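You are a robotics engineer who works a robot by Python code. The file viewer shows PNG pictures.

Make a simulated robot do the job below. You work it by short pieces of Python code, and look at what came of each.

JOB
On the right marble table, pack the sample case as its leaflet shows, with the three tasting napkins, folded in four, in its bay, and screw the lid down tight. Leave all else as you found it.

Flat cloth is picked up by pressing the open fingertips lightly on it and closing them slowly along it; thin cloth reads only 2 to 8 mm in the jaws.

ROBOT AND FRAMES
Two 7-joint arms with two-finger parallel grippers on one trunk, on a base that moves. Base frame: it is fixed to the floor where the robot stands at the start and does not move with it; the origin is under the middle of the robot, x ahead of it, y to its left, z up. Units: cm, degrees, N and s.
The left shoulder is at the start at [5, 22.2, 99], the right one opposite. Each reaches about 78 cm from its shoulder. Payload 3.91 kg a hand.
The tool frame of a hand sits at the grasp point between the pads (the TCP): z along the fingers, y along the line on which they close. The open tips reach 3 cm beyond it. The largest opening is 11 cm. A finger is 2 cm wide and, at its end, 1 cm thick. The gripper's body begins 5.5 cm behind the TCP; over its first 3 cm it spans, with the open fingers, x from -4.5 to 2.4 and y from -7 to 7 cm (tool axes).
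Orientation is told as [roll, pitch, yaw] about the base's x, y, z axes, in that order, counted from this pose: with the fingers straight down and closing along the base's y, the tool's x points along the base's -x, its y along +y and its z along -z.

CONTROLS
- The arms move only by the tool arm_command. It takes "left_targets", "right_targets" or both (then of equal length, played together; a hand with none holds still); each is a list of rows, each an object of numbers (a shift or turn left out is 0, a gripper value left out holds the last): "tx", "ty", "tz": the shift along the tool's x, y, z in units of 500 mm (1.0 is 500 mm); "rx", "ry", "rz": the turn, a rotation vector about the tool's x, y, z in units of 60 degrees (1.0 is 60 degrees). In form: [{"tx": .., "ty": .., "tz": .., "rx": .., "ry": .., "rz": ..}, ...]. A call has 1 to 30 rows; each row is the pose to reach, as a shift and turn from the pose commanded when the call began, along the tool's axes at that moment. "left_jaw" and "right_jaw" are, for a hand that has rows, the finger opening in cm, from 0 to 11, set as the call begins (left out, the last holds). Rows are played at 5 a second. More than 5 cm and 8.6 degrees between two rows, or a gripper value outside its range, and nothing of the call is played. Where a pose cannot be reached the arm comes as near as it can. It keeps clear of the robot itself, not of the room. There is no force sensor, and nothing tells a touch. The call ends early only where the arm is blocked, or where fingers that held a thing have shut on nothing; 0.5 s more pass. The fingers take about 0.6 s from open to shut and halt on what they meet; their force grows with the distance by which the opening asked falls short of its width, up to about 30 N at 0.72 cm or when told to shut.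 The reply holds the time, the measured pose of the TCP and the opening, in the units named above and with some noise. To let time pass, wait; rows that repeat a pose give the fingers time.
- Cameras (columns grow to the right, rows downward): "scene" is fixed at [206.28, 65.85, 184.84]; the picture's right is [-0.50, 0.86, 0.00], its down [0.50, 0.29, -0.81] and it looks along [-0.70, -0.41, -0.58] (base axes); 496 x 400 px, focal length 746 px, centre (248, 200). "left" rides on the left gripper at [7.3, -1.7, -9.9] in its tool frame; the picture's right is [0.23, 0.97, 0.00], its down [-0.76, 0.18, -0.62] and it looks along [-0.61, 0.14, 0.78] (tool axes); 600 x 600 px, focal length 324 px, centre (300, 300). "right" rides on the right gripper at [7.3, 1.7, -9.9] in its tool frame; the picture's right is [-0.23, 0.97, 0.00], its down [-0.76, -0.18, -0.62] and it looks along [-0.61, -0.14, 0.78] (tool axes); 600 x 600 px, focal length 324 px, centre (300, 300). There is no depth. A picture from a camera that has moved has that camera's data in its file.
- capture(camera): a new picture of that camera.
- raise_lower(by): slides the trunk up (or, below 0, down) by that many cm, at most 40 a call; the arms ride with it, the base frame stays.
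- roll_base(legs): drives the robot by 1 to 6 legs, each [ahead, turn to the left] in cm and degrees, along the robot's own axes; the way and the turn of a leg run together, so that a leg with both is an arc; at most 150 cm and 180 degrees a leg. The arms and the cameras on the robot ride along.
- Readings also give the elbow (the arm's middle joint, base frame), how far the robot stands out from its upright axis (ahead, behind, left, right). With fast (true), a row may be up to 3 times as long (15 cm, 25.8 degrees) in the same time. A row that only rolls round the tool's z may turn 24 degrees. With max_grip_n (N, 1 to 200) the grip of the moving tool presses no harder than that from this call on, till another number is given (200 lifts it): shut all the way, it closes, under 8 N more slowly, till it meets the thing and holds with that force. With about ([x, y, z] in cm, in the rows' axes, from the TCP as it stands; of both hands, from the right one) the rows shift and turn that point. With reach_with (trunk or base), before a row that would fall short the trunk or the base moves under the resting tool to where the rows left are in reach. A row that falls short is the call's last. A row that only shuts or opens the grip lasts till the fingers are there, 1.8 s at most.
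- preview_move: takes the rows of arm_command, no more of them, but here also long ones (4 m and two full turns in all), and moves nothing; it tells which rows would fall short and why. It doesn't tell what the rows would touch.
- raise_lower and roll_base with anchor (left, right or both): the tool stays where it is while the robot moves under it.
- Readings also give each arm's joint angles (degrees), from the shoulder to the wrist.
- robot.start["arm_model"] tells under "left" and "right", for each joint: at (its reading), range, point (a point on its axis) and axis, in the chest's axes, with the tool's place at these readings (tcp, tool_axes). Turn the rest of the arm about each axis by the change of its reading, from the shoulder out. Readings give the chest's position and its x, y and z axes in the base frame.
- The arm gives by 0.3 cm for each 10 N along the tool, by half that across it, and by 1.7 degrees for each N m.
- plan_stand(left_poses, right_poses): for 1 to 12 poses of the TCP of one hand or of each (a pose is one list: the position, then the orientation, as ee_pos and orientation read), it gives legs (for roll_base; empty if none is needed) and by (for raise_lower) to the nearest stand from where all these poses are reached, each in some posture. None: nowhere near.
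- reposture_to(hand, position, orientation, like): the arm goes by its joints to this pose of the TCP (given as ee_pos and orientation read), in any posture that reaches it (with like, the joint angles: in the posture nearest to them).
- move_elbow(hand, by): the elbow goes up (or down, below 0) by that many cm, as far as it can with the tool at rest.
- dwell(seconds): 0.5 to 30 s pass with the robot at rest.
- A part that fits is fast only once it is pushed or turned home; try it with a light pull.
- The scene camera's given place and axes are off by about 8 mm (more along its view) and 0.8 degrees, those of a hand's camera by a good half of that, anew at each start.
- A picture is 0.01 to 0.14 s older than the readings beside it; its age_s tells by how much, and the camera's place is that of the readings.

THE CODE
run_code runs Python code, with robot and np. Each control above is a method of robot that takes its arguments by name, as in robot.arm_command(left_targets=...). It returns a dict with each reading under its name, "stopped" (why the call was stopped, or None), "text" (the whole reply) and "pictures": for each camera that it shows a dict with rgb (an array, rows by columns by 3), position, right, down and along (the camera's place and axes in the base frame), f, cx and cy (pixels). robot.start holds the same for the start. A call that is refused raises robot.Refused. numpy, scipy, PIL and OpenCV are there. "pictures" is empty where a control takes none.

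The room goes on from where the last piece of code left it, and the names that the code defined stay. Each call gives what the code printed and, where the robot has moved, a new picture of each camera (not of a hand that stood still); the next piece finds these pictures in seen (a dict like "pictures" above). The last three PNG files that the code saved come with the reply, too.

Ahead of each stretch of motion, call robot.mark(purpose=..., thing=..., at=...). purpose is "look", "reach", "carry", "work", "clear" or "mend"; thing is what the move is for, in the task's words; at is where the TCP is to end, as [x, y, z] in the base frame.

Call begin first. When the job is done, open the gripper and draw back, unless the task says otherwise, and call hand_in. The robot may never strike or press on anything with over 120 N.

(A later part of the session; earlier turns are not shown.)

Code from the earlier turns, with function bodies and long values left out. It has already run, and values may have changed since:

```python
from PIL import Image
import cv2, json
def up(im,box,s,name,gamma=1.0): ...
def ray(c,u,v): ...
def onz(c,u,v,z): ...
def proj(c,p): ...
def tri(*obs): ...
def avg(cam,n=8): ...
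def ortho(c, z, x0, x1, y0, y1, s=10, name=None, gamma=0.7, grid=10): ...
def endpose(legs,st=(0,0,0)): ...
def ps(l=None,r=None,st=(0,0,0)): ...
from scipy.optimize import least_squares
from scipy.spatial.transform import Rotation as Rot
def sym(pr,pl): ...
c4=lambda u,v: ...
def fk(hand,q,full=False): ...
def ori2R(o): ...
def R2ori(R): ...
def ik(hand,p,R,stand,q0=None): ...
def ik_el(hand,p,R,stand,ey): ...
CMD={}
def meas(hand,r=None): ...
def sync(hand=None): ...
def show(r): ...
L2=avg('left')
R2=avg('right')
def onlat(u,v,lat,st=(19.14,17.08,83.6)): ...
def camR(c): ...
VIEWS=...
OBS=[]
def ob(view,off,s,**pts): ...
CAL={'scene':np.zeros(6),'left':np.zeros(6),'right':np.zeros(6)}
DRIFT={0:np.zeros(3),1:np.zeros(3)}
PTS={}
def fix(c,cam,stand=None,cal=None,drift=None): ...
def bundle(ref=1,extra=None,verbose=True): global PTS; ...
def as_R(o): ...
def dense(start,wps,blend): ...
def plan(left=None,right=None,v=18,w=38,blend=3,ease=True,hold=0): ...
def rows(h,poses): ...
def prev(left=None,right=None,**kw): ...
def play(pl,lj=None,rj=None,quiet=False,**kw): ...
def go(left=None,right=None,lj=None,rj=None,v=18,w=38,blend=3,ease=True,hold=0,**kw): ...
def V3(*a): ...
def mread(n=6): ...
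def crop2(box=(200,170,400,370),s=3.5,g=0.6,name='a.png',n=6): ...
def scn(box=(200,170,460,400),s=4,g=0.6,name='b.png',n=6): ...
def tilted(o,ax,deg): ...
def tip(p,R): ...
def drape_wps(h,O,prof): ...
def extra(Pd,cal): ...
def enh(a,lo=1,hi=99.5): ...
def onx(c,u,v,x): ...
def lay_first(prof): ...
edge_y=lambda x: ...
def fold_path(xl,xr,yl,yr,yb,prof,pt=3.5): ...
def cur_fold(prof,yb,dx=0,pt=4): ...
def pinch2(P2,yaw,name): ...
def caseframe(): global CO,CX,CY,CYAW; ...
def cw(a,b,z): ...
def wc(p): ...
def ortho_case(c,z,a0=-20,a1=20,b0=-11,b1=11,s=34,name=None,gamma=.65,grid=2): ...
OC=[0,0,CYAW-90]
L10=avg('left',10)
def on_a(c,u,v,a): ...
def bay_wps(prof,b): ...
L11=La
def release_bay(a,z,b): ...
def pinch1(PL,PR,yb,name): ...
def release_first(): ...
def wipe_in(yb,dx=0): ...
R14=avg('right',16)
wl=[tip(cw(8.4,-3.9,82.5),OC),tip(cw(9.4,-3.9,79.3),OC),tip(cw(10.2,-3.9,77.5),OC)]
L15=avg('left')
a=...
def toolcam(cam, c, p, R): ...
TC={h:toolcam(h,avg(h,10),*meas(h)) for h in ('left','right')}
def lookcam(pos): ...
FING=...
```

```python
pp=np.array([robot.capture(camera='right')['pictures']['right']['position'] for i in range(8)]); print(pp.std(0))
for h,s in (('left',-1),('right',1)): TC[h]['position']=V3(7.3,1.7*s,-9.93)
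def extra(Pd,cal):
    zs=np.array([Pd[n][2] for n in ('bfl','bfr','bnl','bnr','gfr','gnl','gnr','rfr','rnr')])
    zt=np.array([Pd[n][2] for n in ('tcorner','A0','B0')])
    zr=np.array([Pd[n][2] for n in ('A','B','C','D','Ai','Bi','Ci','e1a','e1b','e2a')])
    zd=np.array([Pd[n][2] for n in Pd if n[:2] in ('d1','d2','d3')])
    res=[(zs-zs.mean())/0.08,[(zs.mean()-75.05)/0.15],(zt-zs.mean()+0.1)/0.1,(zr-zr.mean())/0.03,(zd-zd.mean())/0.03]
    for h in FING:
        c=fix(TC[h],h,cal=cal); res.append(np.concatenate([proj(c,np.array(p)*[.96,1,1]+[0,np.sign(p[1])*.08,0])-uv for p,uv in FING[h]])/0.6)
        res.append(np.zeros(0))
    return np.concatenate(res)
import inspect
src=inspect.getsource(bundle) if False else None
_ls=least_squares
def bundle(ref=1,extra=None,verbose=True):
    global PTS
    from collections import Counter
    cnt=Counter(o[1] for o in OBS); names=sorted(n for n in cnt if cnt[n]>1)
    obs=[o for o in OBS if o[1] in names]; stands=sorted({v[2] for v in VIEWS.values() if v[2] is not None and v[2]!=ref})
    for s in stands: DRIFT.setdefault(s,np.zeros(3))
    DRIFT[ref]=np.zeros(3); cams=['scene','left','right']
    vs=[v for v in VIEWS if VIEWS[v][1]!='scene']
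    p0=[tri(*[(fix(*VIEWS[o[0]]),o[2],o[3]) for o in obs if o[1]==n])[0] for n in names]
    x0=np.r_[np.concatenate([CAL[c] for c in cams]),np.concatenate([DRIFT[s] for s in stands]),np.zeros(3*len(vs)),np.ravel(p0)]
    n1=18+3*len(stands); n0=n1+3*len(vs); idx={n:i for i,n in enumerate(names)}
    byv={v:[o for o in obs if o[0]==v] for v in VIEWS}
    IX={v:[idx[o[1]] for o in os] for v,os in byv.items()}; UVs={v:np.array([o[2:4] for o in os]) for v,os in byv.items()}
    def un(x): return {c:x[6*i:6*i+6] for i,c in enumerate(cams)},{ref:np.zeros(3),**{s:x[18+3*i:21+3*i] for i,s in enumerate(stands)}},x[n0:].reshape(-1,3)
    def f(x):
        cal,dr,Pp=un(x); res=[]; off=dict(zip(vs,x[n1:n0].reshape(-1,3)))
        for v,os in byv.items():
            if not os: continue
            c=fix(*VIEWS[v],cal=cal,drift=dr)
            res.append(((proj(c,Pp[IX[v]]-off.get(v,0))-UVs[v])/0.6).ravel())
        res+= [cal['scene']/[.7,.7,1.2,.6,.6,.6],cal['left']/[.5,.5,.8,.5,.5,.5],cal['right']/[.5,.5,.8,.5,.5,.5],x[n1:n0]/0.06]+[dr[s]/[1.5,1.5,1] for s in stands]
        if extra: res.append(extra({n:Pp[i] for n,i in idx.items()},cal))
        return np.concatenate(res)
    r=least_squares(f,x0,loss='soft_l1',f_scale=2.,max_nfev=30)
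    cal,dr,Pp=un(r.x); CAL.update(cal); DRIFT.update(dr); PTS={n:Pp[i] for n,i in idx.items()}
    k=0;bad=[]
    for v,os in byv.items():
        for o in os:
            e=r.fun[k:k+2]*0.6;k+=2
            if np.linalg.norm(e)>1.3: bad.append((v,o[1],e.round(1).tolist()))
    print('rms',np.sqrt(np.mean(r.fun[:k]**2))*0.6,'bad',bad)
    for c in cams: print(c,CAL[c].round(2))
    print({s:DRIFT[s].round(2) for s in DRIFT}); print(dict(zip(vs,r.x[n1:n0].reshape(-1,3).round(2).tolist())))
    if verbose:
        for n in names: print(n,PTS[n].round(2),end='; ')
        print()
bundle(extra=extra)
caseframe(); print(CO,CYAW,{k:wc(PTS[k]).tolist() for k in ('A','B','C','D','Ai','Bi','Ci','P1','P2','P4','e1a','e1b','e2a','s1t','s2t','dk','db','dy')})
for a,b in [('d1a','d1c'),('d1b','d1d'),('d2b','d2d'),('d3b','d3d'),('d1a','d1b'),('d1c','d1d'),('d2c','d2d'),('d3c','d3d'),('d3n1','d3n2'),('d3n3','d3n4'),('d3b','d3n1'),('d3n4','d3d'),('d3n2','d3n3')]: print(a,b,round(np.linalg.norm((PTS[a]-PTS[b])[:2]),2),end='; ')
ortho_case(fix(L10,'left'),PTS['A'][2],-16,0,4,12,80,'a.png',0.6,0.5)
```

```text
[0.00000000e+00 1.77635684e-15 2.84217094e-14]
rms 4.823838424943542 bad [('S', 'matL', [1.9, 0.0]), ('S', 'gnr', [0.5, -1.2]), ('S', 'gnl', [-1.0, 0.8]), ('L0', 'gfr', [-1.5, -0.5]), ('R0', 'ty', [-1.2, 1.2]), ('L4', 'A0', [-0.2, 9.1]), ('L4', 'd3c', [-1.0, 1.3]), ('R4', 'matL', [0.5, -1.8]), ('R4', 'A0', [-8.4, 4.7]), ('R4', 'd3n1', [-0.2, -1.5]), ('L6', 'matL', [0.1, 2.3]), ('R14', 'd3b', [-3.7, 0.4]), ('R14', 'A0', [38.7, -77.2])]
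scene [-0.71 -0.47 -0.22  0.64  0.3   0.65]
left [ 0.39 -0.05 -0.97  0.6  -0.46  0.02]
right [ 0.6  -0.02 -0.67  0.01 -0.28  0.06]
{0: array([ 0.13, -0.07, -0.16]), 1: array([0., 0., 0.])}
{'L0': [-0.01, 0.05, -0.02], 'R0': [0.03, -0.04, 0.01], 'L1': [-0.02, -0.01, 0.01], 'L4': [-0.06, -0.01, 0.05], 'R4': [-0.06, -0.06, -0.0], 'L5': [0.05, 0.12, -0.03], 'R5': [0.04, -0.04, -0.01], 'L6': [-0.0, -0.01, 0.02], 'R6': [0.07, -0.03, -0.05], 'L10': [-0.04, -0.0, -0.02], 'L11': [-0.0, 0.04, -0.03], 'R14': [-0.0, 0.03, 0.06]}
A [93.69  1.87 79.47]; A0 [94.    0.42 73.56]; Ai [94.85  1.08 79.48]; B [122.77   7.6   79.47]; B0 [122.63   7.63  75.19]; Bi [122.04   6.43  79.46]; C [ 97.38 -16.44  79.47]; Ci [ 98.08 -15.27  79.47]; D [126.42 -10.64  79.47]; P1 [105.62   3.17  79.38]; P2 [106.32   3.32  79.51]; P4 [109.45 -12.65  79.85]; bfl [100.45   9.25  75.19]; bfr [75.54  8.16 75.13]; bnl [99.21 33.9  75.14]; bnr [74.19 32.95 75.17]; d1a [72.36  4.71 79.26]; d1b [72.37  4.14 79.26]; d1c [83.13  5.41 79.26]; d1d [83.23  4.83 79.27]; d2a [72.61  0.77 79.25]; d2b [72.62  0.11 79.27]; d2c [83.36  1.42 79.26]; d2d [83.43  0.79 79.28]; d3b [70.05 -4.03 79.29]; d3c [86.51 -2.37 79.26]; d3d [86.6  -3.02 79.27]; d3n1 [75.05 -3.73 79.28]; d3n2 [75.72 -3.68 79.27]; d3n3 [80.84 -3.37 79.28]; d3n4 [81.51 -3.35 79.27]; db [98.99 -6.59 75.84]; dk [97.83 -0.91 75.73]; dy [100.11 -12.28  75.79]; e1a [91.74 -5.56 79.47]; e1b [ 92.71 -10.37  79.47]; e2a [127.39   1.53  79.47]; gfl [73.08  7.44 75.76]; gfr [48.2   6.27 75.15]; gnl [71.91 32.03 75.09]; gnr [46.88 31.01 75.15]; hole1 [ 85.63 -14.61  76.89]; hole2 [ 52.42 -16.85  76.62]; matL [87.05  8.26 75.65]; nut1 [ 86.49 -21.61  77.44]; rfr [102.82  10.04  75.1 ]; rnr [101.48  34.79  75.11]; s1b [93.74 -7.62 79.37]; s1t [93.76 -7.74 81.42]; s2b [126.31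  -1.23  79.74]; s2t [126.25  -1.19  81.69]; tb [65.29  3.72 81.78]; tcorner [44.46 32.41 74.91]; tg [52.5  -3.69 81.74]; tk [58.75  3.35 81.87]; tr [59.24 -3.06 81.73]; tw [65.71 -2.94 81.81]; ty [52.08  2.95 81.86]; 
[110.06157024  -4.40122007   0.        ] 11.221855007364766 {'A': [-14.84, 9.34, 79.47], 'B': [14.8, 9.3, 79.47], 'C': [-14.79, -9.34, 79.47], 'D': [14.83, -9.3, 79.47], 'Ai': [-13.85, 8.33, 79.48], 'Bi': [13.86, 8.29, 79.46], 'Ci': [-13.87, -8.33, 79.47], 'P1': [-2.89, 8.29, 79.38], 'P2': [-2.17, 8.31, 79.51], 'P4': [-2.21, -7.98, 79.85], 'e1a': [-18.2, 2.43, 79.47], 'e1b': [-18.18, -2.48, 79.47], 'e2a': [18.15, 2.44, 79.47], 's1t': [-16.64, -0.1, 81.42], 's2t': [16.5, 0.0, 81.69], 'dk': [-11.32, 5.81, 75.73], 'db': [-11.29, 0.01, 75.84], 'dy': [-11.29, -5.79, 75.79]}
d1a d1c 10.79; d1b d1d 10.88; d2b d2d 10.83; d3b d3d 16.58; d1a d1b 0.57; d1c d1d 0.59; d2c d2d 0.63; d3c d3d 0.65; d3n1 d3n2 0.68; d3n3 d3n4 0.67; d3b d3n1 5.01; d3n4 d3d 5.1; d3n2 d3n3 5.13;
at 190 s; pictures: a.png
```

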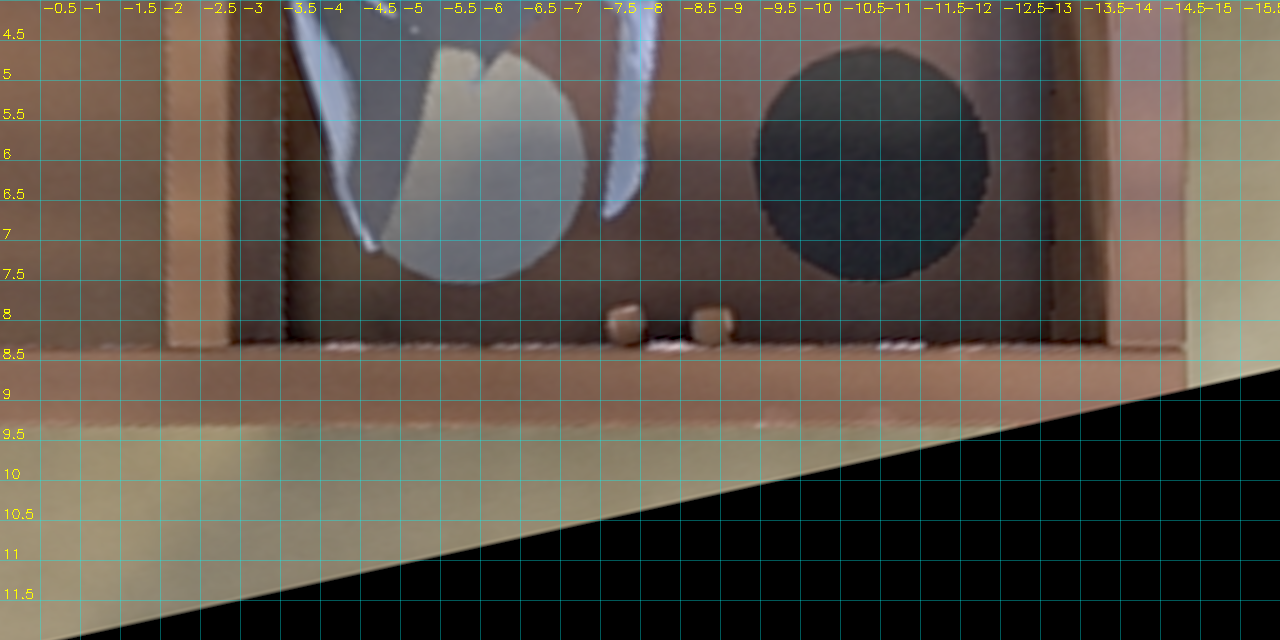

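```python
OBS[:]=[o for o in OBS if not (o[0]=='R14' and o[1] in ('A0','d3b')) and not (o[0]=='L6' and o[1]=='matL') and o[1]!='P4']
bundle(extra=extra,verbose=False); caseframe()
D3=(PTS['d3n1']+PTS['d3n2']+PTS['d3n3']+PTS['d3n4'])/4; dd=PTS['d3d']-PTS['d3b']; dyaw=np.degrees(np.arctan2(dd[1],dd[0])); D3=D3+V3(-dd[1],dd[0],0)/np.linalg.norm(dd)*0.3
print(D3,dyaw,CO,CYAW)
robot.mark(purpose='reach',thing='long divider',at=[float(D3[0]),float(D3[1]),80.6])
r=go(left=[([112,10,98],[0,0,-82]),([107,19,100],[0,0,-87])],right=[([73,0,92],[0,0,-135]),(V3(D3[0],D3[1],89),[0,0,dyaw-180])],rj=2.0)
R16=avg('right',12)
r=show(robot.roll_base(legs=[[0,44.5]],anchor='right')); sync()
R17=avg('right',12); S17=avg('scene',12)
```

```text
rms 0.4692240546046183 bad [('S', 'matL', [1.7, -0.1]), ('S', 'gnr', [0.6, -1.2]), ('S', 'gnl', [-1.1, 0.8]), ('L0', 'gfr', [-1.6, -0.5]), ('R0', 'ty', [-1.2, 1.2]), ('L1', 'tg', [-1.4, 0.2]), ('L4', 'd3c', [-1.2, 1.4]), ('R4', 'gfr', [1.4, -0.1]), ('R4', 'd3n1', [-0.3, -1.5])]
scene [-0.73 -0.55 -0.26  0.62  0.3   0.63]
left [ 0.38 -0.06 -0.98  0.59 -0.42 -0.01]
right [ 0.65 -0.04 -0.67 -0.06 -0.44  0.06]
{0: array([ 0.06, -0.13, -0.31]), 1: array([0., 0., 0.])}
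{'L0': [-0.01, 0.04, -0.02], 'R0': [0.02, -0.02, 0.02], 'L1': [-0.01, -0.02, 0.02], 'L4': [-0.08, -0.02, 0.05], 'R4': [-0.03, -0.03, 0.0], 'L5': [0.05, 0.13, -0.02], 'R5': [0.05, -0.06, -0.0], 'L6': [0.0, 0.03, 0.02], 'R6': [0.06, -0.05, -0.05], 'L10': [-0.04, -0.01, -0.02], 'L11': [-0.0, 0.04, -0.03], 'R14': [-0.01, 0.0, 0.01]}
[78.22068572 -3.29678468 79.189705  ] 3.708864653841548 [110.06270894  -4.40081962   0.        ] 11.253056709040433
t 193.4 left [106.97  19.02 100.04] [0.0, -0.1, -87.0] w 1.29 err [-0.03  0.02  0.04] [-0.1 -0.   0. ] q [123.1, 53.3, -87.8, 114.1, -59.2, 107.1, -114.1] chest z 98.91
t 193.4 right [78.25 -3.32 88.97] [0.0, 0.0, -176.4] w 2.04 err [ 0.03 -0.02 -0.03] [ 0.   0.  -0.1] q [108.5, 15.0, -105.6, 62.4, -69.4, 89.2, -45.8] chest z 98.91
t 201.4 stopped stopped in leg 1: the robot was blocked (the scanner: something stands in the base's way); the commanded pose is now the measured one | base [84.72, 51.9, -55.3] chest [84.48, 51.76, 98.98] out [50.0, 29.0, 51.0, 56.0]
   left [120.84, 35.69, 100.01] [-0.1, 0.0, -55.2] w 1.29 q [123.7, 53.4, -88.8, 114.1, -59.1, 106.6, -114.3] el [133.4, 60.0, 109.7]
   right [78.26, -3.35, 88.96] [0.0, 0.0, -176.4] w 2.04 q [122.4, 68.6, -113.2, 100.7, -77.5, 94.9, -28.6] el [53.1, 10.5, 105.0]
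at 201 s; pictures: scene, right, left
```

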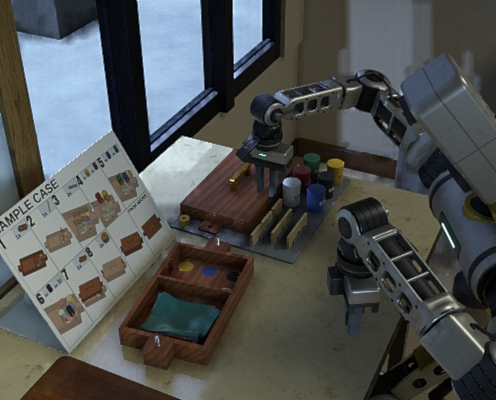

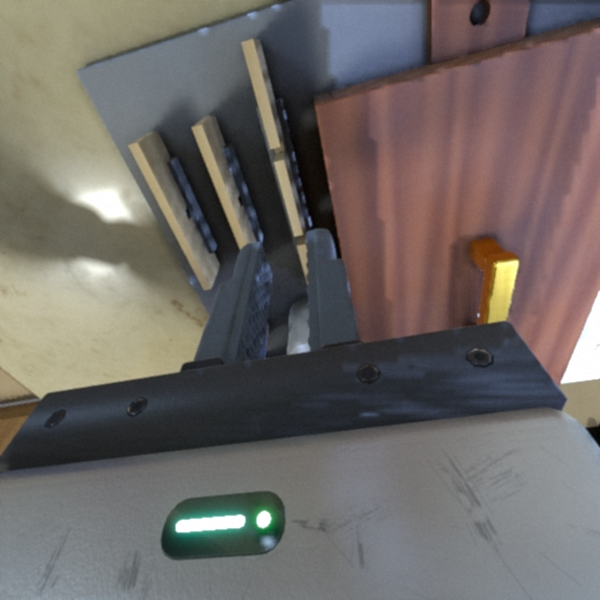

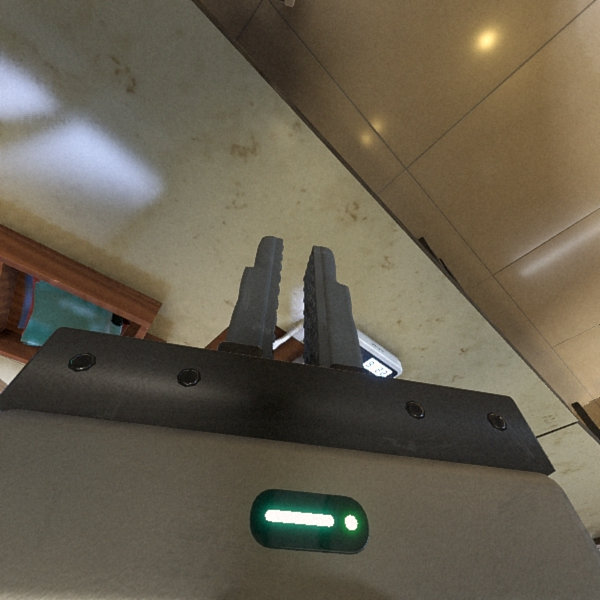

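```python
def overlay(c,segs,box,s,name=None,gamma=0.65,pts=()):
    x0,y0,x1,y1=box
    a=np.clip(c['rgb'][y0:y1,x0:x1]/255.,0,1)**gamma*255
    a=np.clip(cv2.resize(a.astype(np.float32),None,fx=s,fy=s,interpolation=cv2.INTER_CUBIC),0,255).astype(np.uint8).copy()
    for sg in segs:
        col=sg[2] if len(sg)>2 else (0,255,255)
        for t in np.arange(0,1,0.002):
            if int(t*500)%8>2: continue
            uv=(proj(c,np.array(sg[0])*(1-t)+np.array(sg[1])*t)-[x0,y0])*s
            u,v=int(np.floor(uv[0])),int(np.floor(uv[1]))
            if 0<=u<a.shape[1] and 0<=v<a.shape[0]: a[v,u]=col
    for p in pts:
        uv=(proj(c,p)-[x0,y0])*s; cv2.drawMarker(a,(int(uv[0]),int(uv[1])),(255,0,0),cv2.MARKER_CROSS,9,1)
    if name: Image.fromarray(a).save(name)
    return a
dpts=[PTS[n] for n in PTS if n[:2] in('d1','d2','d3') or n in('matL','hole1')]
a=overlay(fix(R16,'right'),[],(70,20,340,300),2.6,pts=dpts); b=overlay(fix(R17,'right'),[],(70,20,340,300),2.6,pts=dpts)
Image.fromarray(np.hstack([a,b])).save('a.png')
overlay(fix(R17,'right'),[],(110,25,330,295),5,'b.png')
print(R16['position'],R17['position'])
```

```text
[85.63 -4.59 98.99] [85.64 -4.63 98.99]
at 201 s; pictures: a.png, b.png
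```

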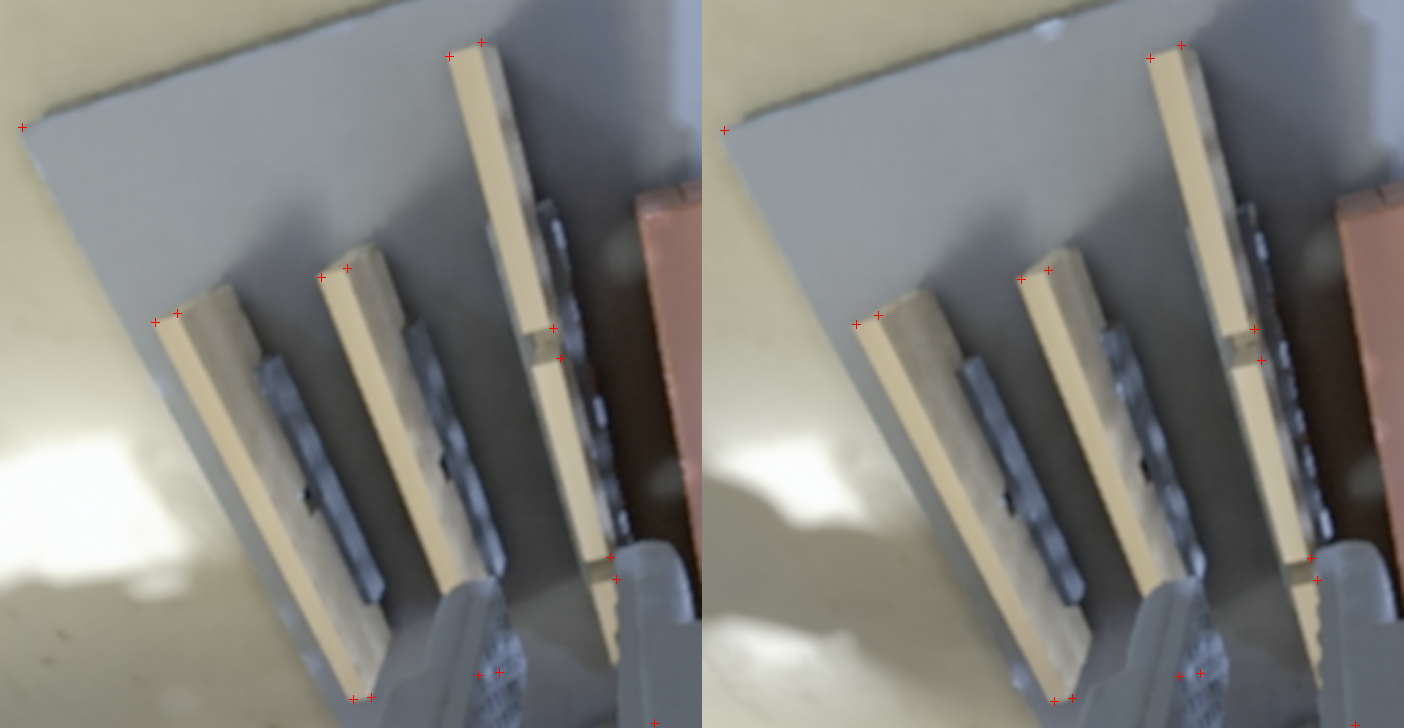

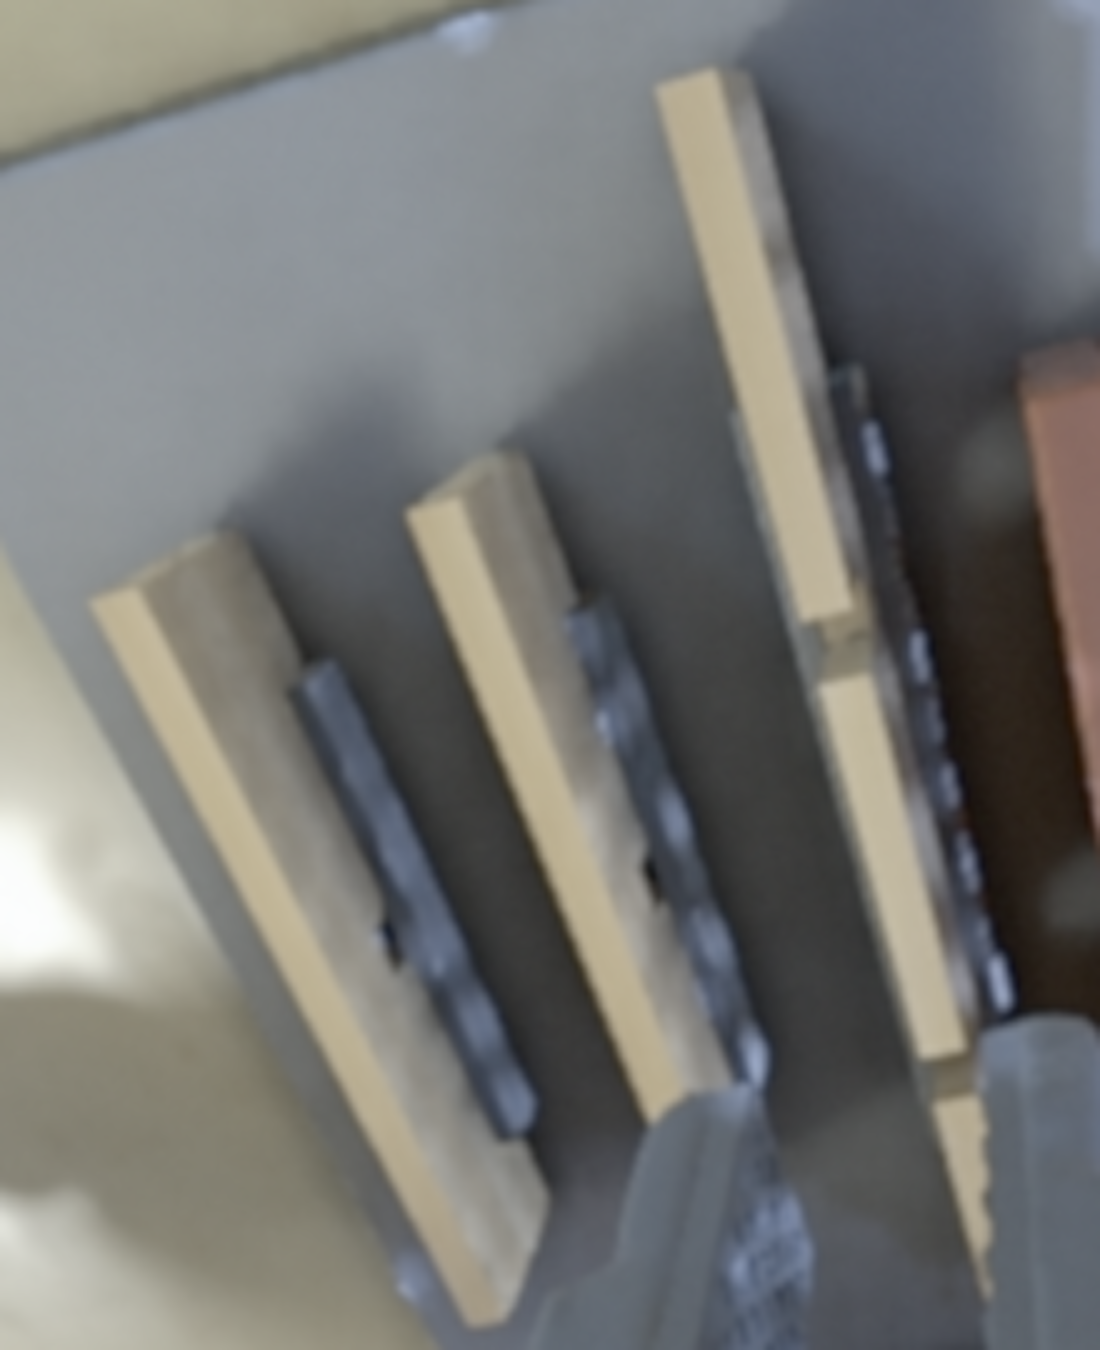

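```python
VIEWS['R17']=(R17,'right',1)
ob('R17',(110,25),5,d3c=(657,88),d3d=(715,68),d3n4=(850,609),d3n3=(866,671),d3n2=(967,1053),d2c=(406,513),d2d=(459,494),d1c=(90,602),d1d=(133,585),d1a=(470,1326),d1b=(503,1320))
bundle(extra=extra,verbose=False); caseframe()
D3=(PTS['d3n1']+PTS['d3n2']+PTS['d3n3']+PTS['d3n4'])/4; dd=PTS['d3d']-PTS['d3b']; dyaw=np.degrees(np.arctan2(dd[1],dd[0])); D3=D3+V3(-dd[1],dd[0],0)/np.linalg.norm(dd)*0.3
print(D3,dyaw,CO,CYAW,PTS['A'][2], 'lid corner',onz(fix(R17,'right'),315,101,79.6))
OD=[0,0,dyaw-180]; G3=V3(D3[0],D3[1],80.6)
r=go(right=[(G3+[0,0,3],OD),(G3,OD)],rj=1.7,v=10)
R18=avg('right',8)
r=go(right=[(G3,OD)],rj=0,hold=0,max_grip_n=30)
R19=avg('right',8); GP3=meas('right')
a=overlay(fix(R18,'right'),[],(150,0,380,370),3); b=overlay(fix(R19,'right'),[],(150,0,380,370),3); Image.fromarray(np.hstack([a,b])).save('a.png')
```

```text
rms 0.46139316030652755 bad [('S', 'matL', [1.8, -0.1]), ('S', 'gnr', [0.6, -1.2]), ('S', 'gnl', [-1.1, 0.8]), ('L0', 'gfr', [-1.6, -0.5]), ('R0', 'ty', [-1.2, 1.2]), ('L1', 'tg', [-1.3, 0.2]), ('L4', 'd3c', [-1.1, 1.7]), ('R4', 'gfr', [1.3, -0.1]), ('R4', 'd3n1', [-0.3, -1.5])]
scene [-0.76 -0.55 -0.17  0.62  0.32  0.62]
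left [ 0.39 -0.05 -0.98  0.61 -0.44  0.01]
right [ 0.65 -0.03 -0.67 -0.01 -0.42  0.05]
{0: array([ 0.11, -0.09, -0.25]), 1: array([0., 0., 0.])}
{'L0': [-0.01, 0.04, -0.02], 'R0': [0.02, -0.02, 0.02], 'L1': [-0.02, -0.02, 0.01], 'L4': [-0.08, -0.01, 0.05], 'R4': [-0.03, -0.04, 0.0], 'L5': [0.06, 0.13, -0.02], 'R5': [0.04, -0.05, 0.0], 'L6': [0.01, 0.03, 0.03], 'R6': [0.06, -0.04, -0.04], 'L10': [-0.05, 0.0, -0.02], 'L11': [-0.01, 0.04, -0.03], 'R14': [-0.0, 0.01, 0.01], 'R17': [-0.0, -0.05, -0.0]}
[78.23010214 -3.24796223 79.2255277 ] 3.6919825556014954 [110.05256055  -4.38758428   0.        ] 11.23679828465516 79.47506800793637 lid corner [83.47457786 -5.60504065 79.6       ]
t 203.1 right [78.24 -3.25 80.59] [0.0, 0.0, -176.4] w 1.73 err [ 0.01 -0.   -0.01] [ 0.   0.  -0.1] q [112.4, 70.3, -116.1, 103.7, -84.0, 83.5, -27.5] chest z 98.98
t 203.7 right [78.24 -3.25 80.59] [0.0, 0.0, -176.4] w 0.48 err [ 0.01 -0.   -0.01] [ 0.   0.  -0.1] q [112.4, 70.3, -116.1, 103.7, -84.0, 83.5, -27.5] chest z 98.98
at 204 s; pictures: scene, right, a.png
```

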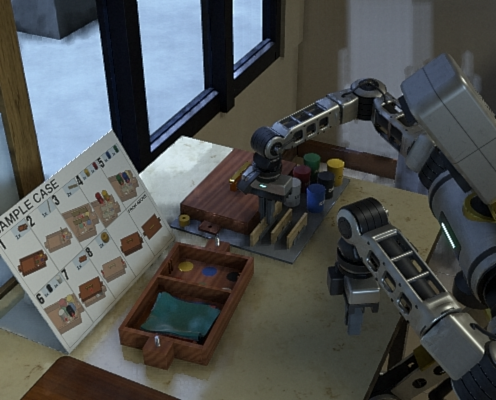

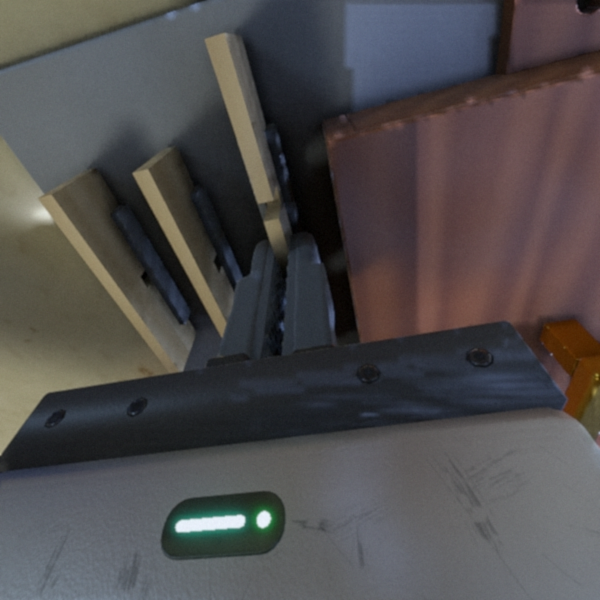

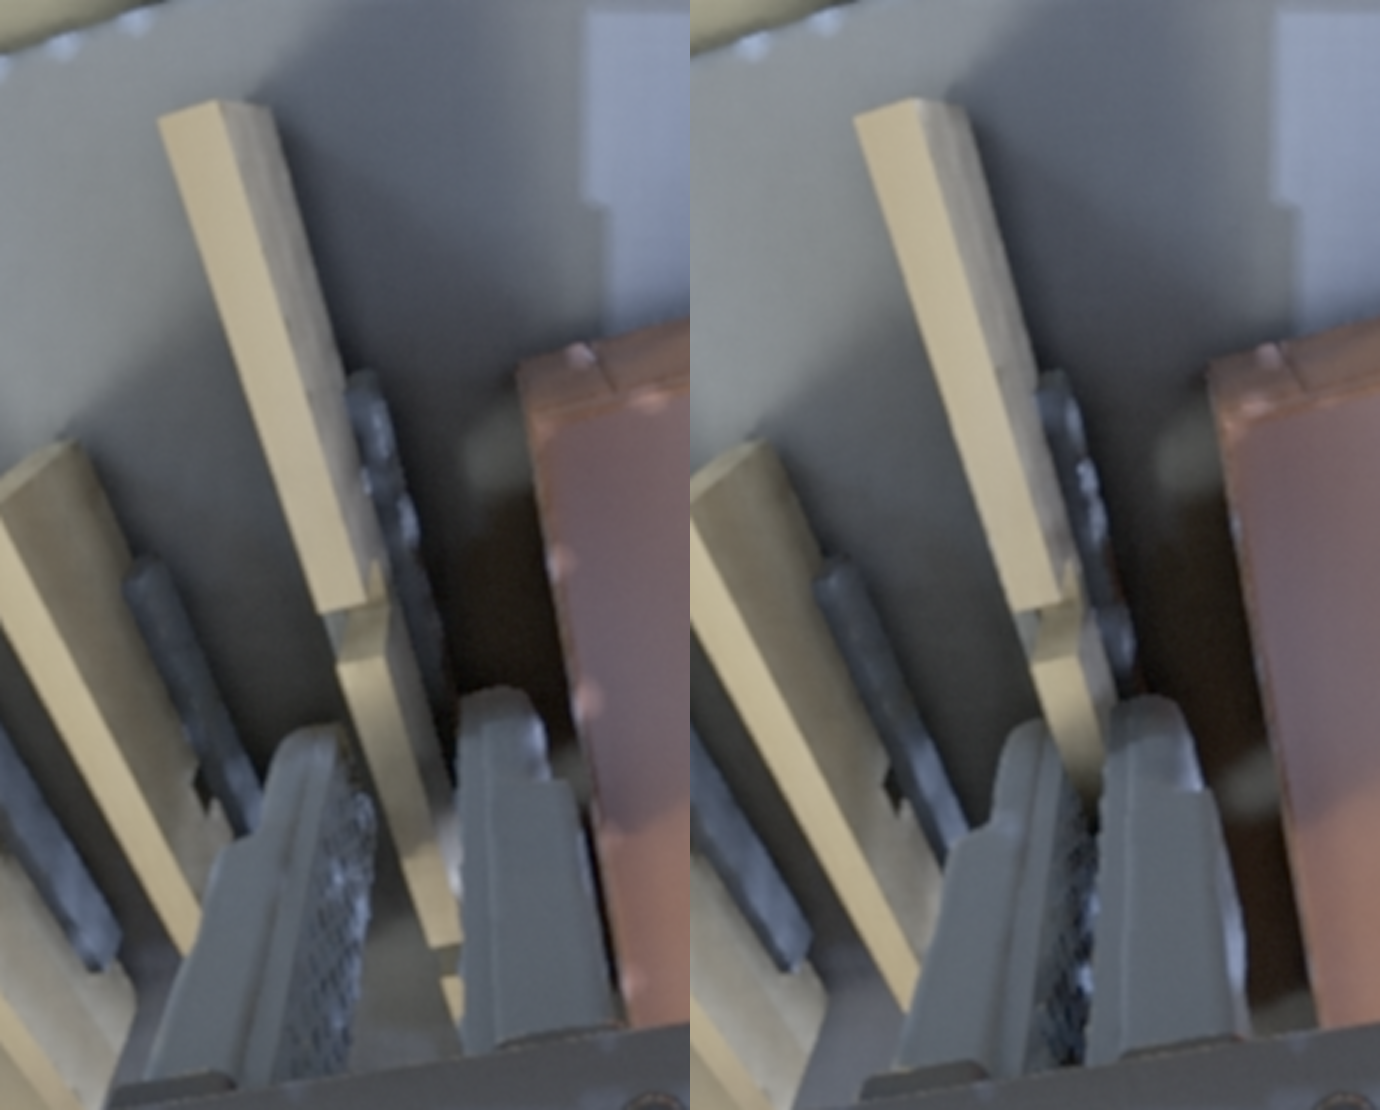

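```python
AS=-8.37; OC=[0,0,CYAW-90]
robot.mark(purpose='carry',thing='long divider into its guides (step 2)',at=[float(x) for x in cw(AS,0,81)])
wr=[(G3+[0,0,7],OD),(V3(88,-3.5,89.5),[0,0,-135]),(cw(AS,0,88.5),OC),(cw(AS,0,85.3),OC)]
prev(right=wr)
r=go(right=wr,v=16,hold=1)
R20=avg('right',16); P20=meas('right')
```

```text
18 rows: every row is in reach
t 207.8 right [101.83  -6.06  85.3 ] [0.0, 0.0, -78.9] w 0.48 err [-0.01 -0.04  0.  ] [ 0.   0.  -0.1] q [102.2, 24.7, -103.2, 59.5, -76.3, 88.9, -123.0] chest z 98.95
at 208 s; pictures: scene, right
```

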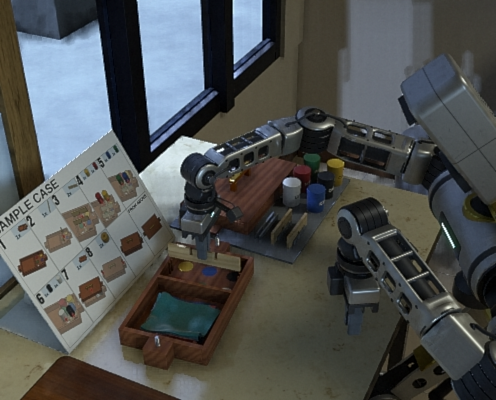

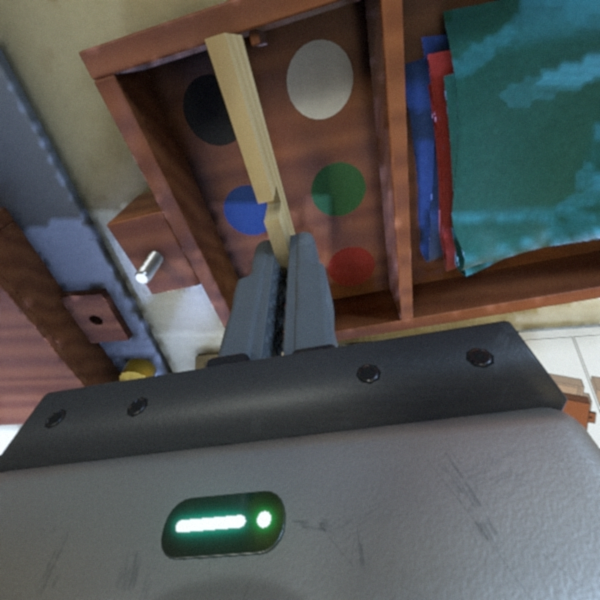

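```python
ZR=79.47; ZF=75.8
CM=dict(Lo=14.82,Wo=9.32,Li=13.86,Wi=8.32,p1=-2.88,p2=-2.12)
def circ(a,b,z,r,n=24): return [((a+r*np.cos(t),b+r*np.sin(t),z),(a+r*np.cos(t+2*np.pi/n),b+r*np.sin(t+2*np.pi/n),z)) for t in np.arange(n)*2*np.pi/n]
def case_segs():
    m=CM; Lo,Wo,Li,Wi,p1,p2=[m[k] for k in ('Lo','Wo','Li','Wi','p1','p2')]
    S_={'out_near':((-Lo,Wo,ZR),(Lo,Wo,ZR)),'out_far':((-Lo,-Wo,ZR),(Lo,-Wo,ZR)),'out_end1':((-Lo,Wo,ZR),(-Lo,-Wo,ZR)),'out_end2':((Lo,Wo,ZR),(Lo,-Wo,ZR)),
     'in_near':((-Li,Wi,ZR),(p1,Wi,ZR)),'in_far':((-Li,-Wi,ZR),(p1,-Wi,ZR)),'in_end1':((-Li,Wi,ZR),(-Li,-Wi,ZR)),'part1':((p1,Wi,ZR),(p1,-Wi,ZR)),'part2':((p2,Wi,ZR),(p2,-Wi,ZR)),
     'bay_near':((p2,Wi,ZR),(Li,Wi,ZR)),'bay_far':((p2,-Wi,ZR),(Li,-Wi,ZR)),'in_end2':((Li,Wi,ZR),(Li,-Wi,ZR)),
     'ear1n':((-18.2,2.46,ZR),(-Lo,2.46,ZR)),'ear1f':((-18.2,-2.46,ZR),(-Lo,-2.46,ZR)),'ear1o':((-18.2,2.46,ZR),(-18.2,-2.46,ZR)),
     'ear2n':((18.2,2.46,ZR),(Lo,2.46,ZR)),'ear2f':((18.2,-2.46,ZR),(Lo,-2.46,ZR)),'ear2o':((18.2,2.46,ZR),(18.2,-2.46,ZR))}
    return S_
DISC={'k':(-11.28,5.8),'b':(-11.28,0),'y':(-11.28,-5.8),'w':(-5.47,5.8),'g':(-5.47,0),'r':(-5.47,-5.8)}
def wsegs(ss): return [(cw(*s[0]),cw(*s[1])) for s in ss]
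def toolpose(c,h):  # TCP pose that belongs to a (raw) picture
    Rc=camR(c); Rt=camR(TC[h]); R=Rc@Rt.T; return np.array(c['position'])-R@TC[h]['position'],R
def box_segs(x0,x1,y0,y1,z0,z1):
    o=[]
    for y in (y0,y1):
        for z in (z0,z1): o.append(((x0,y,z),(x1,y,z)))
    for x in (x0,x1):
        for z in (z0,z1): o.append(((x,y0,z),(x,y1,z)))
        for y in (y0,y1): o.append(((x,y,z0),(x,y,z1)))
    return o
p,R=toolpose(R20,'right'); print(p,R2ori(R))
segs=wsegs(list(case_segs().values())+sum([circ(a,b,ZF,1.67) for a,b in DISC.values()],[]))
dv=[(p+R@np.array(a),p+R@np.array(b),(255,0,0)) for a,b in box_segs(-8.29,8.29,-.3,.3,1.37,5.0)+[((2.57,-.3,1.37),(2.57,.3,1.37)),((3.25,-.3,1.37),(3.25,.3,1.37))]]
overlay(fix(R20,'right'),segs+dv,(70,0,430,340),3.8,'a.png')
overlay(fix(R20,'right'),[],(190,10,290,90),13,'b.png')
```

```text
[101.78061164  -6.06509924  85.39567028] [ 2.41619512e-02  2.83726007e-02 -7.88981905e+01]
at 208 s; pictures: a.png, b.png
```

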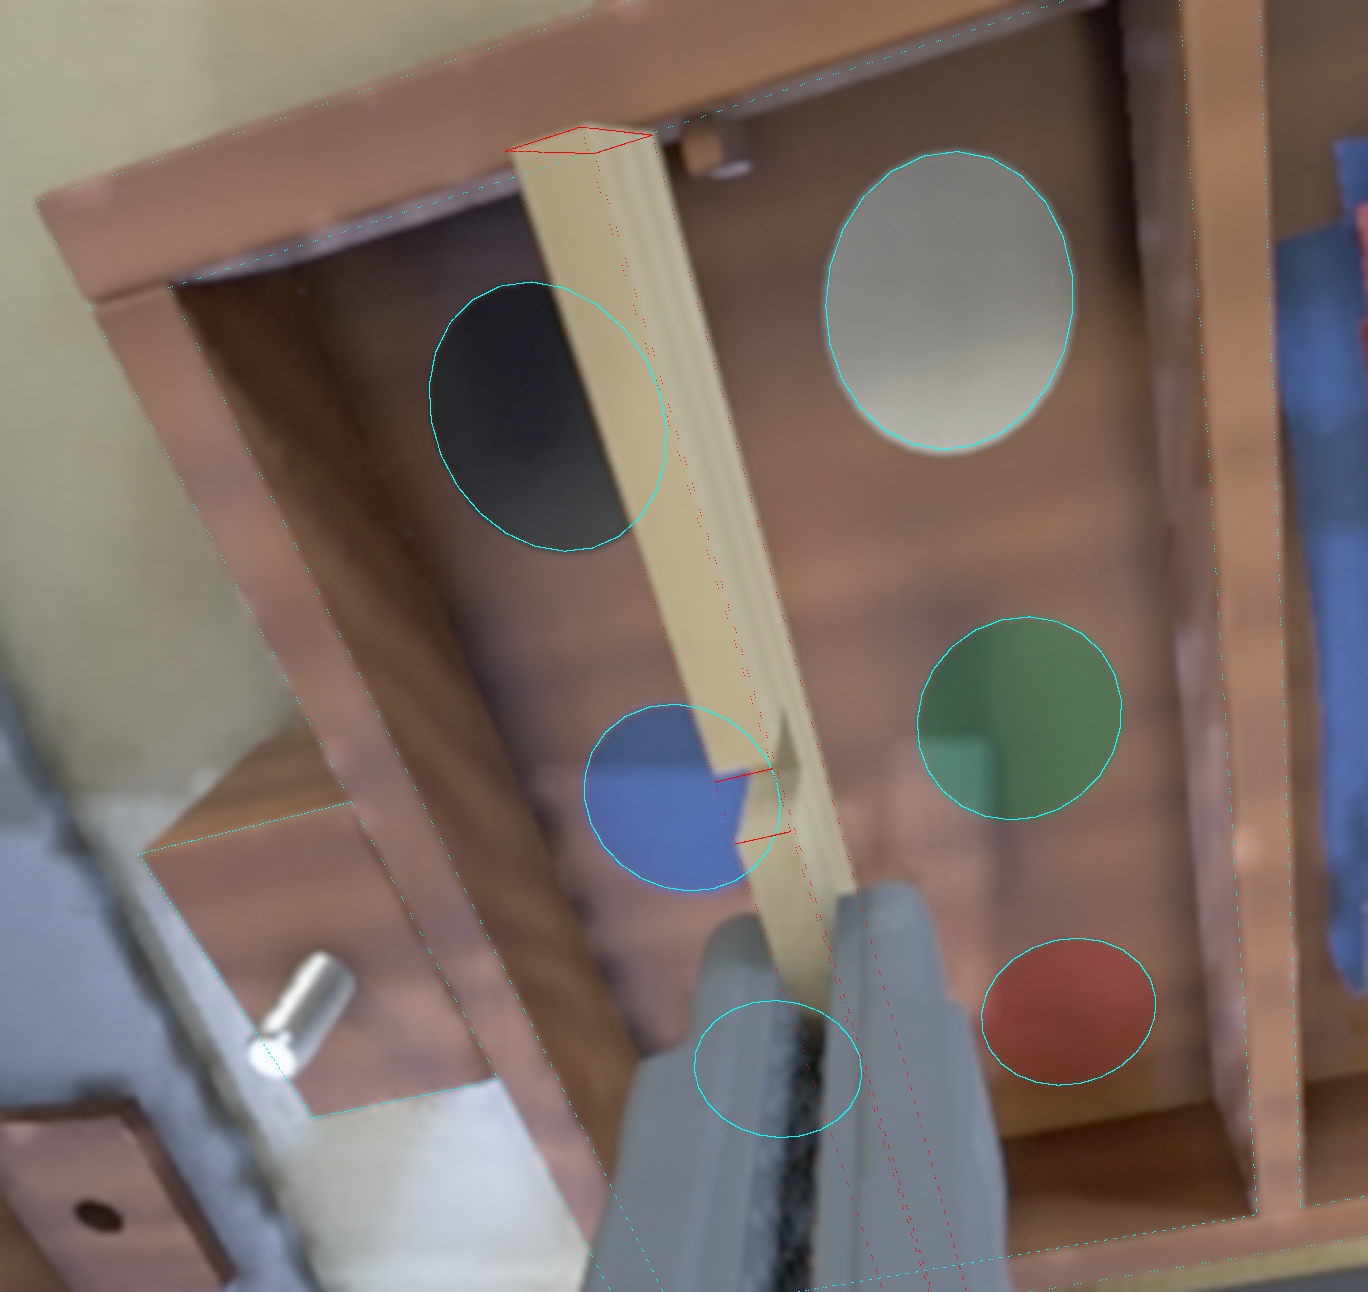

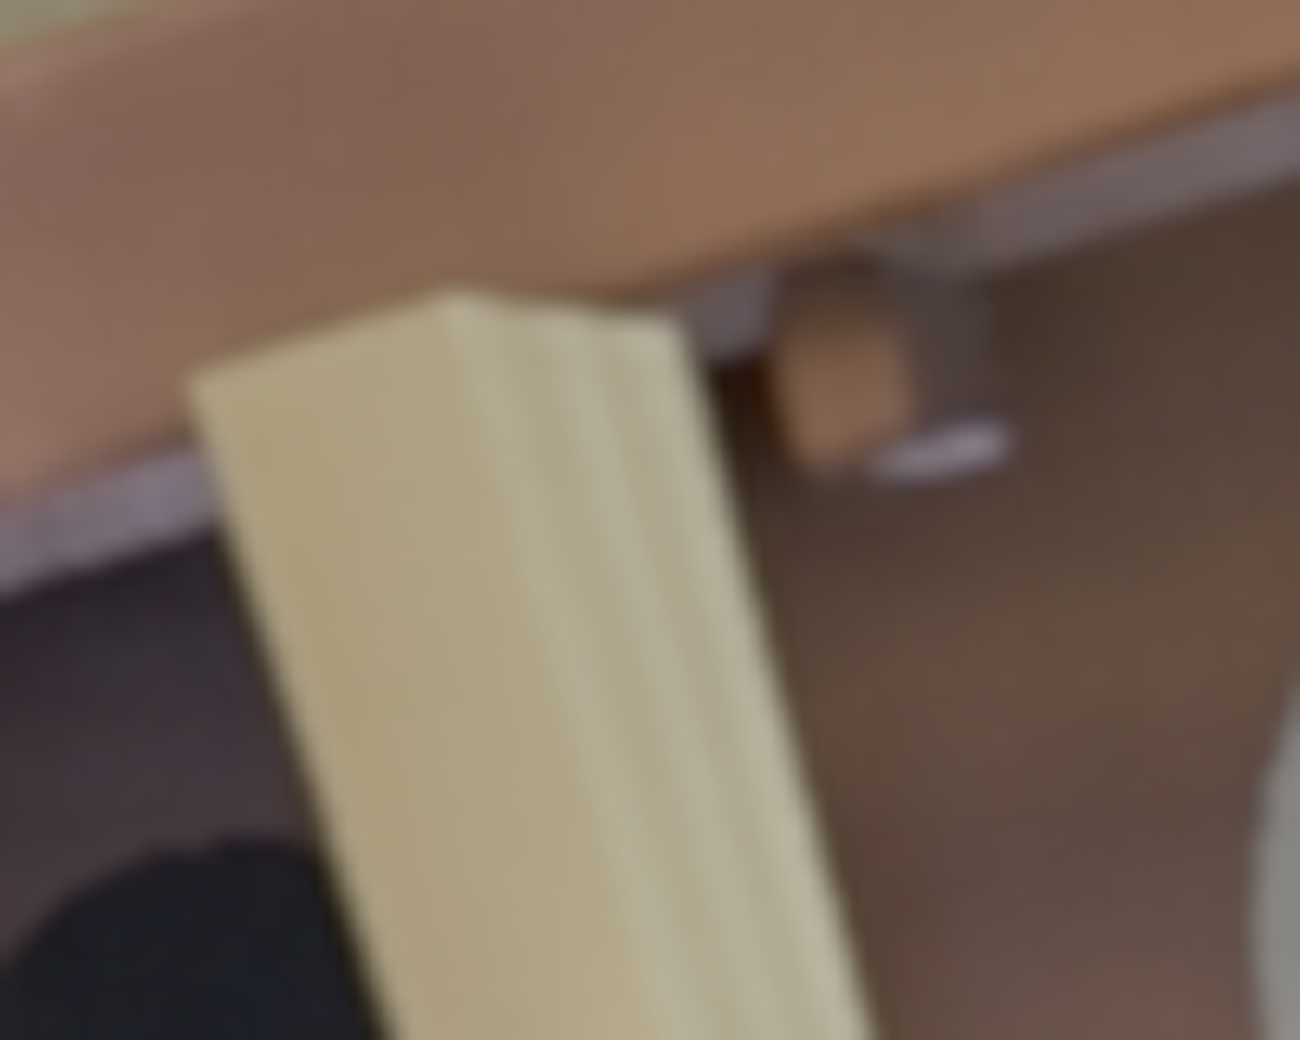

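```python
TC['right']['position']=V3(7.3,1.665,-10.02)
from scipy.ndimage import map_coordinates, gaussian_filter
def edges(c,segs,rng=2.5,step=2.0,thr=4.0,trim=0.06):
    im=gaussian_filter(np.clip(c['rgb']/255,0,1)**2.2,(0.6,0.6,0)); out=[]
    ts=np.arange(-rng-1,rng+1.01,0.125)
    for i,(a,b) in enumerate(segs):
        ua,ub=proj(c,a),proj(c,b); L=np.linalg.norm(ub-ua)
        if not np.isfinite(L) or L<0.5 or L>3000: continue
        d=(ub-ua)/L; n=np.array([-d[1],d[0]]); k=max(1,int(L/step))
        for t in (np.arange(k)+.5)/k*(1-2*trim)+trim:
            u=proj(c,np.array(a)*(1-t)+np.array(b)*t)
            if u.min()<5 or u.max()>594: continue
            pr=0
            for e in (-1,0,1):
                q=u+d*e+ts[:,None]*n-0.5
                pr=pr+np.stack([map_coordinates(im[...,ch],[q[:,1],q[:,0]],order=1) for ch in range(3)],1)/3
            g=np.linalg.norm(pr[8:]-pr[:-8],axis=1); tt=(ts[8:]+ts[:-8])/2; j=np.argmax(g)
            if j<3 or j>len(g)-4: continue
            strength=np.linalg.norm(pr[j+8]**(1/2.2)-pr[j]**(1/2.2))*255
            if strength<thr: continue
            m=np.zeros(len(g),bool); lo=j
            while lo>0 and g[lo-1]>0.6*g[j]: lo-=1
            hi=j
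            while hi<len(g)-1 and g[hi+1]>0.6*g[j]: hi+=1
            w=g[lo:hi+1]-0.6*g[j]; off=(tt[lo:hi+1]*w).sum()/w.sum()
            out.append((i,t,u+n*off,n,strength))
    return out
def fit(views,x0,prior,iters=2,rng=2.5,thr=4.0):
    # views: list of (camera, function x -> segments in the world)
    x=np.array(x0,float)
    for it in range(iters):
        E=[edges(c,fn(x),rng if it==0 else 1.8,thr=thr) for c,fn in views]
        def f(xx):
            res=[]
            for (c,fn),e in zip(views,E):
                if not e: continue
                sg=np.array([s[:2] for s in fn(xx)],float); I=[q[0] for q in e]; T=np.array([q[1] for q in e])[:,None]
                u=proj(c,sg[I,0]*(1-T)+sg[I,1]*T); res.append(((u-np.array([q[2] for q in e]))*np.array([q[3] for q in e])).sum(1)/0.4)
            return np.r_[np.concatenate(res),(xx-x0)/prior]
        r=least_squares(f,x,loss='cauchy',f_scale=1.0); x=r.x
    e=r.fun[:-len(x)]*0.4; print('n',len(e),'median |e| px',np.median(np.abs(e)).round(2),'x',x.round(3))
    return x
def body_mask(c):  # True for image points hidden by the right gripper body
    pass
def cpose(x):  # x: da, db, dz, dyaw
    Rz=Rot.from_euler('z',x[3],degrees=True).as_matrix(); o=V3(-8.37,0,0)
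    return lambda q: cw(*(Rz@(np.array(q,float)-o)+o+x[:3]))
cs=case_segs()
def part(s,t0,t1): a,b=np.array(s[0]),np.array(s[1]); return (a+(b-a)*t0,a+(b-a)*t1)
vis=[part(cs['out_near'],0,.2),part(cs['out_end1'],0,.35),part(cs['out_end1'],.68,.8),part(cs['in_end1'],0,.8),cs['part1'],cs['part2'],part(cs['in_far'],.6,1),part(cs['bay_far'],0,.8),cs['ear1n'],cs['ear1f'],cs['ear1o']]
def case_fn(vis,discs):
    def fn(x):
        T=cpose(x); ss=list(vis)+sum([circ(*DISC[k],ZF+x[4],1.67+x[5]) for k in discs],[]); return [(T(a),T(b)) for a,b in ss]
    return fn
c20=fix(R20,'right')
xc=fit([(c20,case_fn(vis,'wgr'))],np.zeros(6),np.array([.3,.3,.3,1,.1,.1]))
p20,Rt20=toolpose(R20,'right')
def div_fn(p,R):
    def fn(x):  # dx, dy, dz, yaw, pitch, thickness, height
        Rd=Rot.from_euler('zy',[x[3],x[4]],degrees=True).as_matrix(); t=.3+x[5]; zt=1.37; zb=5+x[6]
        ss=[((8.29,-t,zt),(3.3,-t,zt)),((8.29,t,zt),(3.3,t,zt)),((8.29,t,zb),(1.5,t,zb)),((8.29,-t,zt),(8.29,t,zt)),((8.29,t,zt),(8.29,t,zb)),((3.25,-t,zt),(3.25,t,zt)),((2.57,-t,zt),(2.57,t,zt)),((2.5,-t,zt),(1.2,-t,zt))]
        return [tuple(p+R@(Rd@np.array(q)+x[:3]) for q in s) for s in ss]
    return fn
xd=fit([(c20,div_fn(p20,Rt20))],np.zeros(7),np.array([.3,.05,.1,1,.3,.05,.1]))
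print('tcp in case',wc(p20),R2ori(Rt20)-[0,0,CYAW-90])
sg=div_fn(p20,Rt20)(xd); print('near end bottom corner',wc(sg[2][0]),'near end top',wc(sg[3][0]),wc(sg[3][1]),'notch',wc(sg[5][0]),wc(sg[5][1]))
T=cpose(xc); print('slot near',wc(T((-8.37,8.32,ZR))),'far',wc(T((-8.37,-8.32,ZR))))
```

```text
n 1054 median |e| px 0.22 x [0.022 0.038 0.073 0.001 0.037 0.023]
n 299 median |e| px 0.05 x [ 0.014 -0.043  0.061  0.107 -0.081  0.003 -0.198]
tcp in case [-8.410e+00 -3.000e-02  8.531e+01] [ 0.02416195  0.0283726  -0.13498881]
near end bottom corner [-8.11  8.27 80.43] near end top [-8.72  8.27 83.87] [-8.11  8.27 83.87] notch [-8.74  3.23 83.87] [-8.13  3.23 83.87]
slot near [-8.35  8.36 79.54] far [-8.35 -8.28 79.54]
at 208 s; pictures: none, as the robot has not moved
```

```python
def nudge(da=0,db=0,dyaw=0,z=None,h='right'):
    p,R=CMD[h]; p=p+CX*da+CY*db
    if z is not None: p=V3(p[0],p[1],z)
    return p,Rot.from_euler('z',dyaw,degrees=True).as_matrix()@R
p,R=nudge(0.08,0.05,0.2)
r=go(right=[(V3(p[0],p[1],84.9),R),(V3(p[0],p[1],83.9),R)],v=3,blend=0.2)
R21=avg('right',16); c21=fix(R21,'right'); p21,Rt21=toolpose(R21,'right')
vis=[part(cs['out_near'],0,.2),part(cs['out_end1'],0,.35),part(cs['out_end1'],.68,.75),part(cs['in_end1'],0,.75),cs['part1'],cs['part2'],part(cs['in_far'],.6,1),part(cs['bay_far'],0,.6),cs['ear1n'],cs['ear1f'],cs['ear1o']]
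def check_long(c,p,Rt):
    xc=fit([(c,case_fn(vis,'wgr'))],np.zeros(6),np.array([.3,.3,.3,1,.1,.1]))
    xd=fit([(c,div_fn(p,Rt))],np.array([0,-.04,.06,0,0,0,-.2]),np.array([.3,.05,.1,1,.3,.05,.1]))
    sg=div_fn(p,Rt)(xd); print('near end bottom corner',wc(sg[2][0]),'near end top',wc(sg[3][0]),wc(sg[3][1]),'notch',wc(sg[5][0]),wc(sg[5][1]))
    T=cpose(xc); print('slot near',wc(T((-8.37,8.32,ZR))),'far',wc(T((-8.37,-8.32,ZR))))
check_long(c21,p21,Rt21)
overlay(c21,[],(190,10,290,90),13,'b.png')
```

```text
t 209.2 right [101.9   -5.97  83.95] [-0.1, -0.2, -78.9] w 0.48 err [-0.01 -0.02  0.05] [-0.2  0.1 -0.3] q [101.0, 24.8, -103.5, 60.3, -77.1, 87.4, -122.4] chest z 98.95
n 1011 median |e| px 0.25 x [0.032 0.043 0.047 0.016 0.051 0.019]
n 281 median |e| px 0.05 x [ 0.016 -0.041  0.057  0.102 -0.127  0.004 -0.22 ]
near end bottom corner [-8.    8.32 79.06] near end top [-8.61  8.35 82.47] [-8.    8.34 82.47] notch [-8.64  3.31 82.5 ] [-8.03  3.3  82.5 ]
slot near [-8.34  8.36 79.52] far [-8.34 -8.28 79.52]
at 209 s; pictures: scene, right, b.png
```

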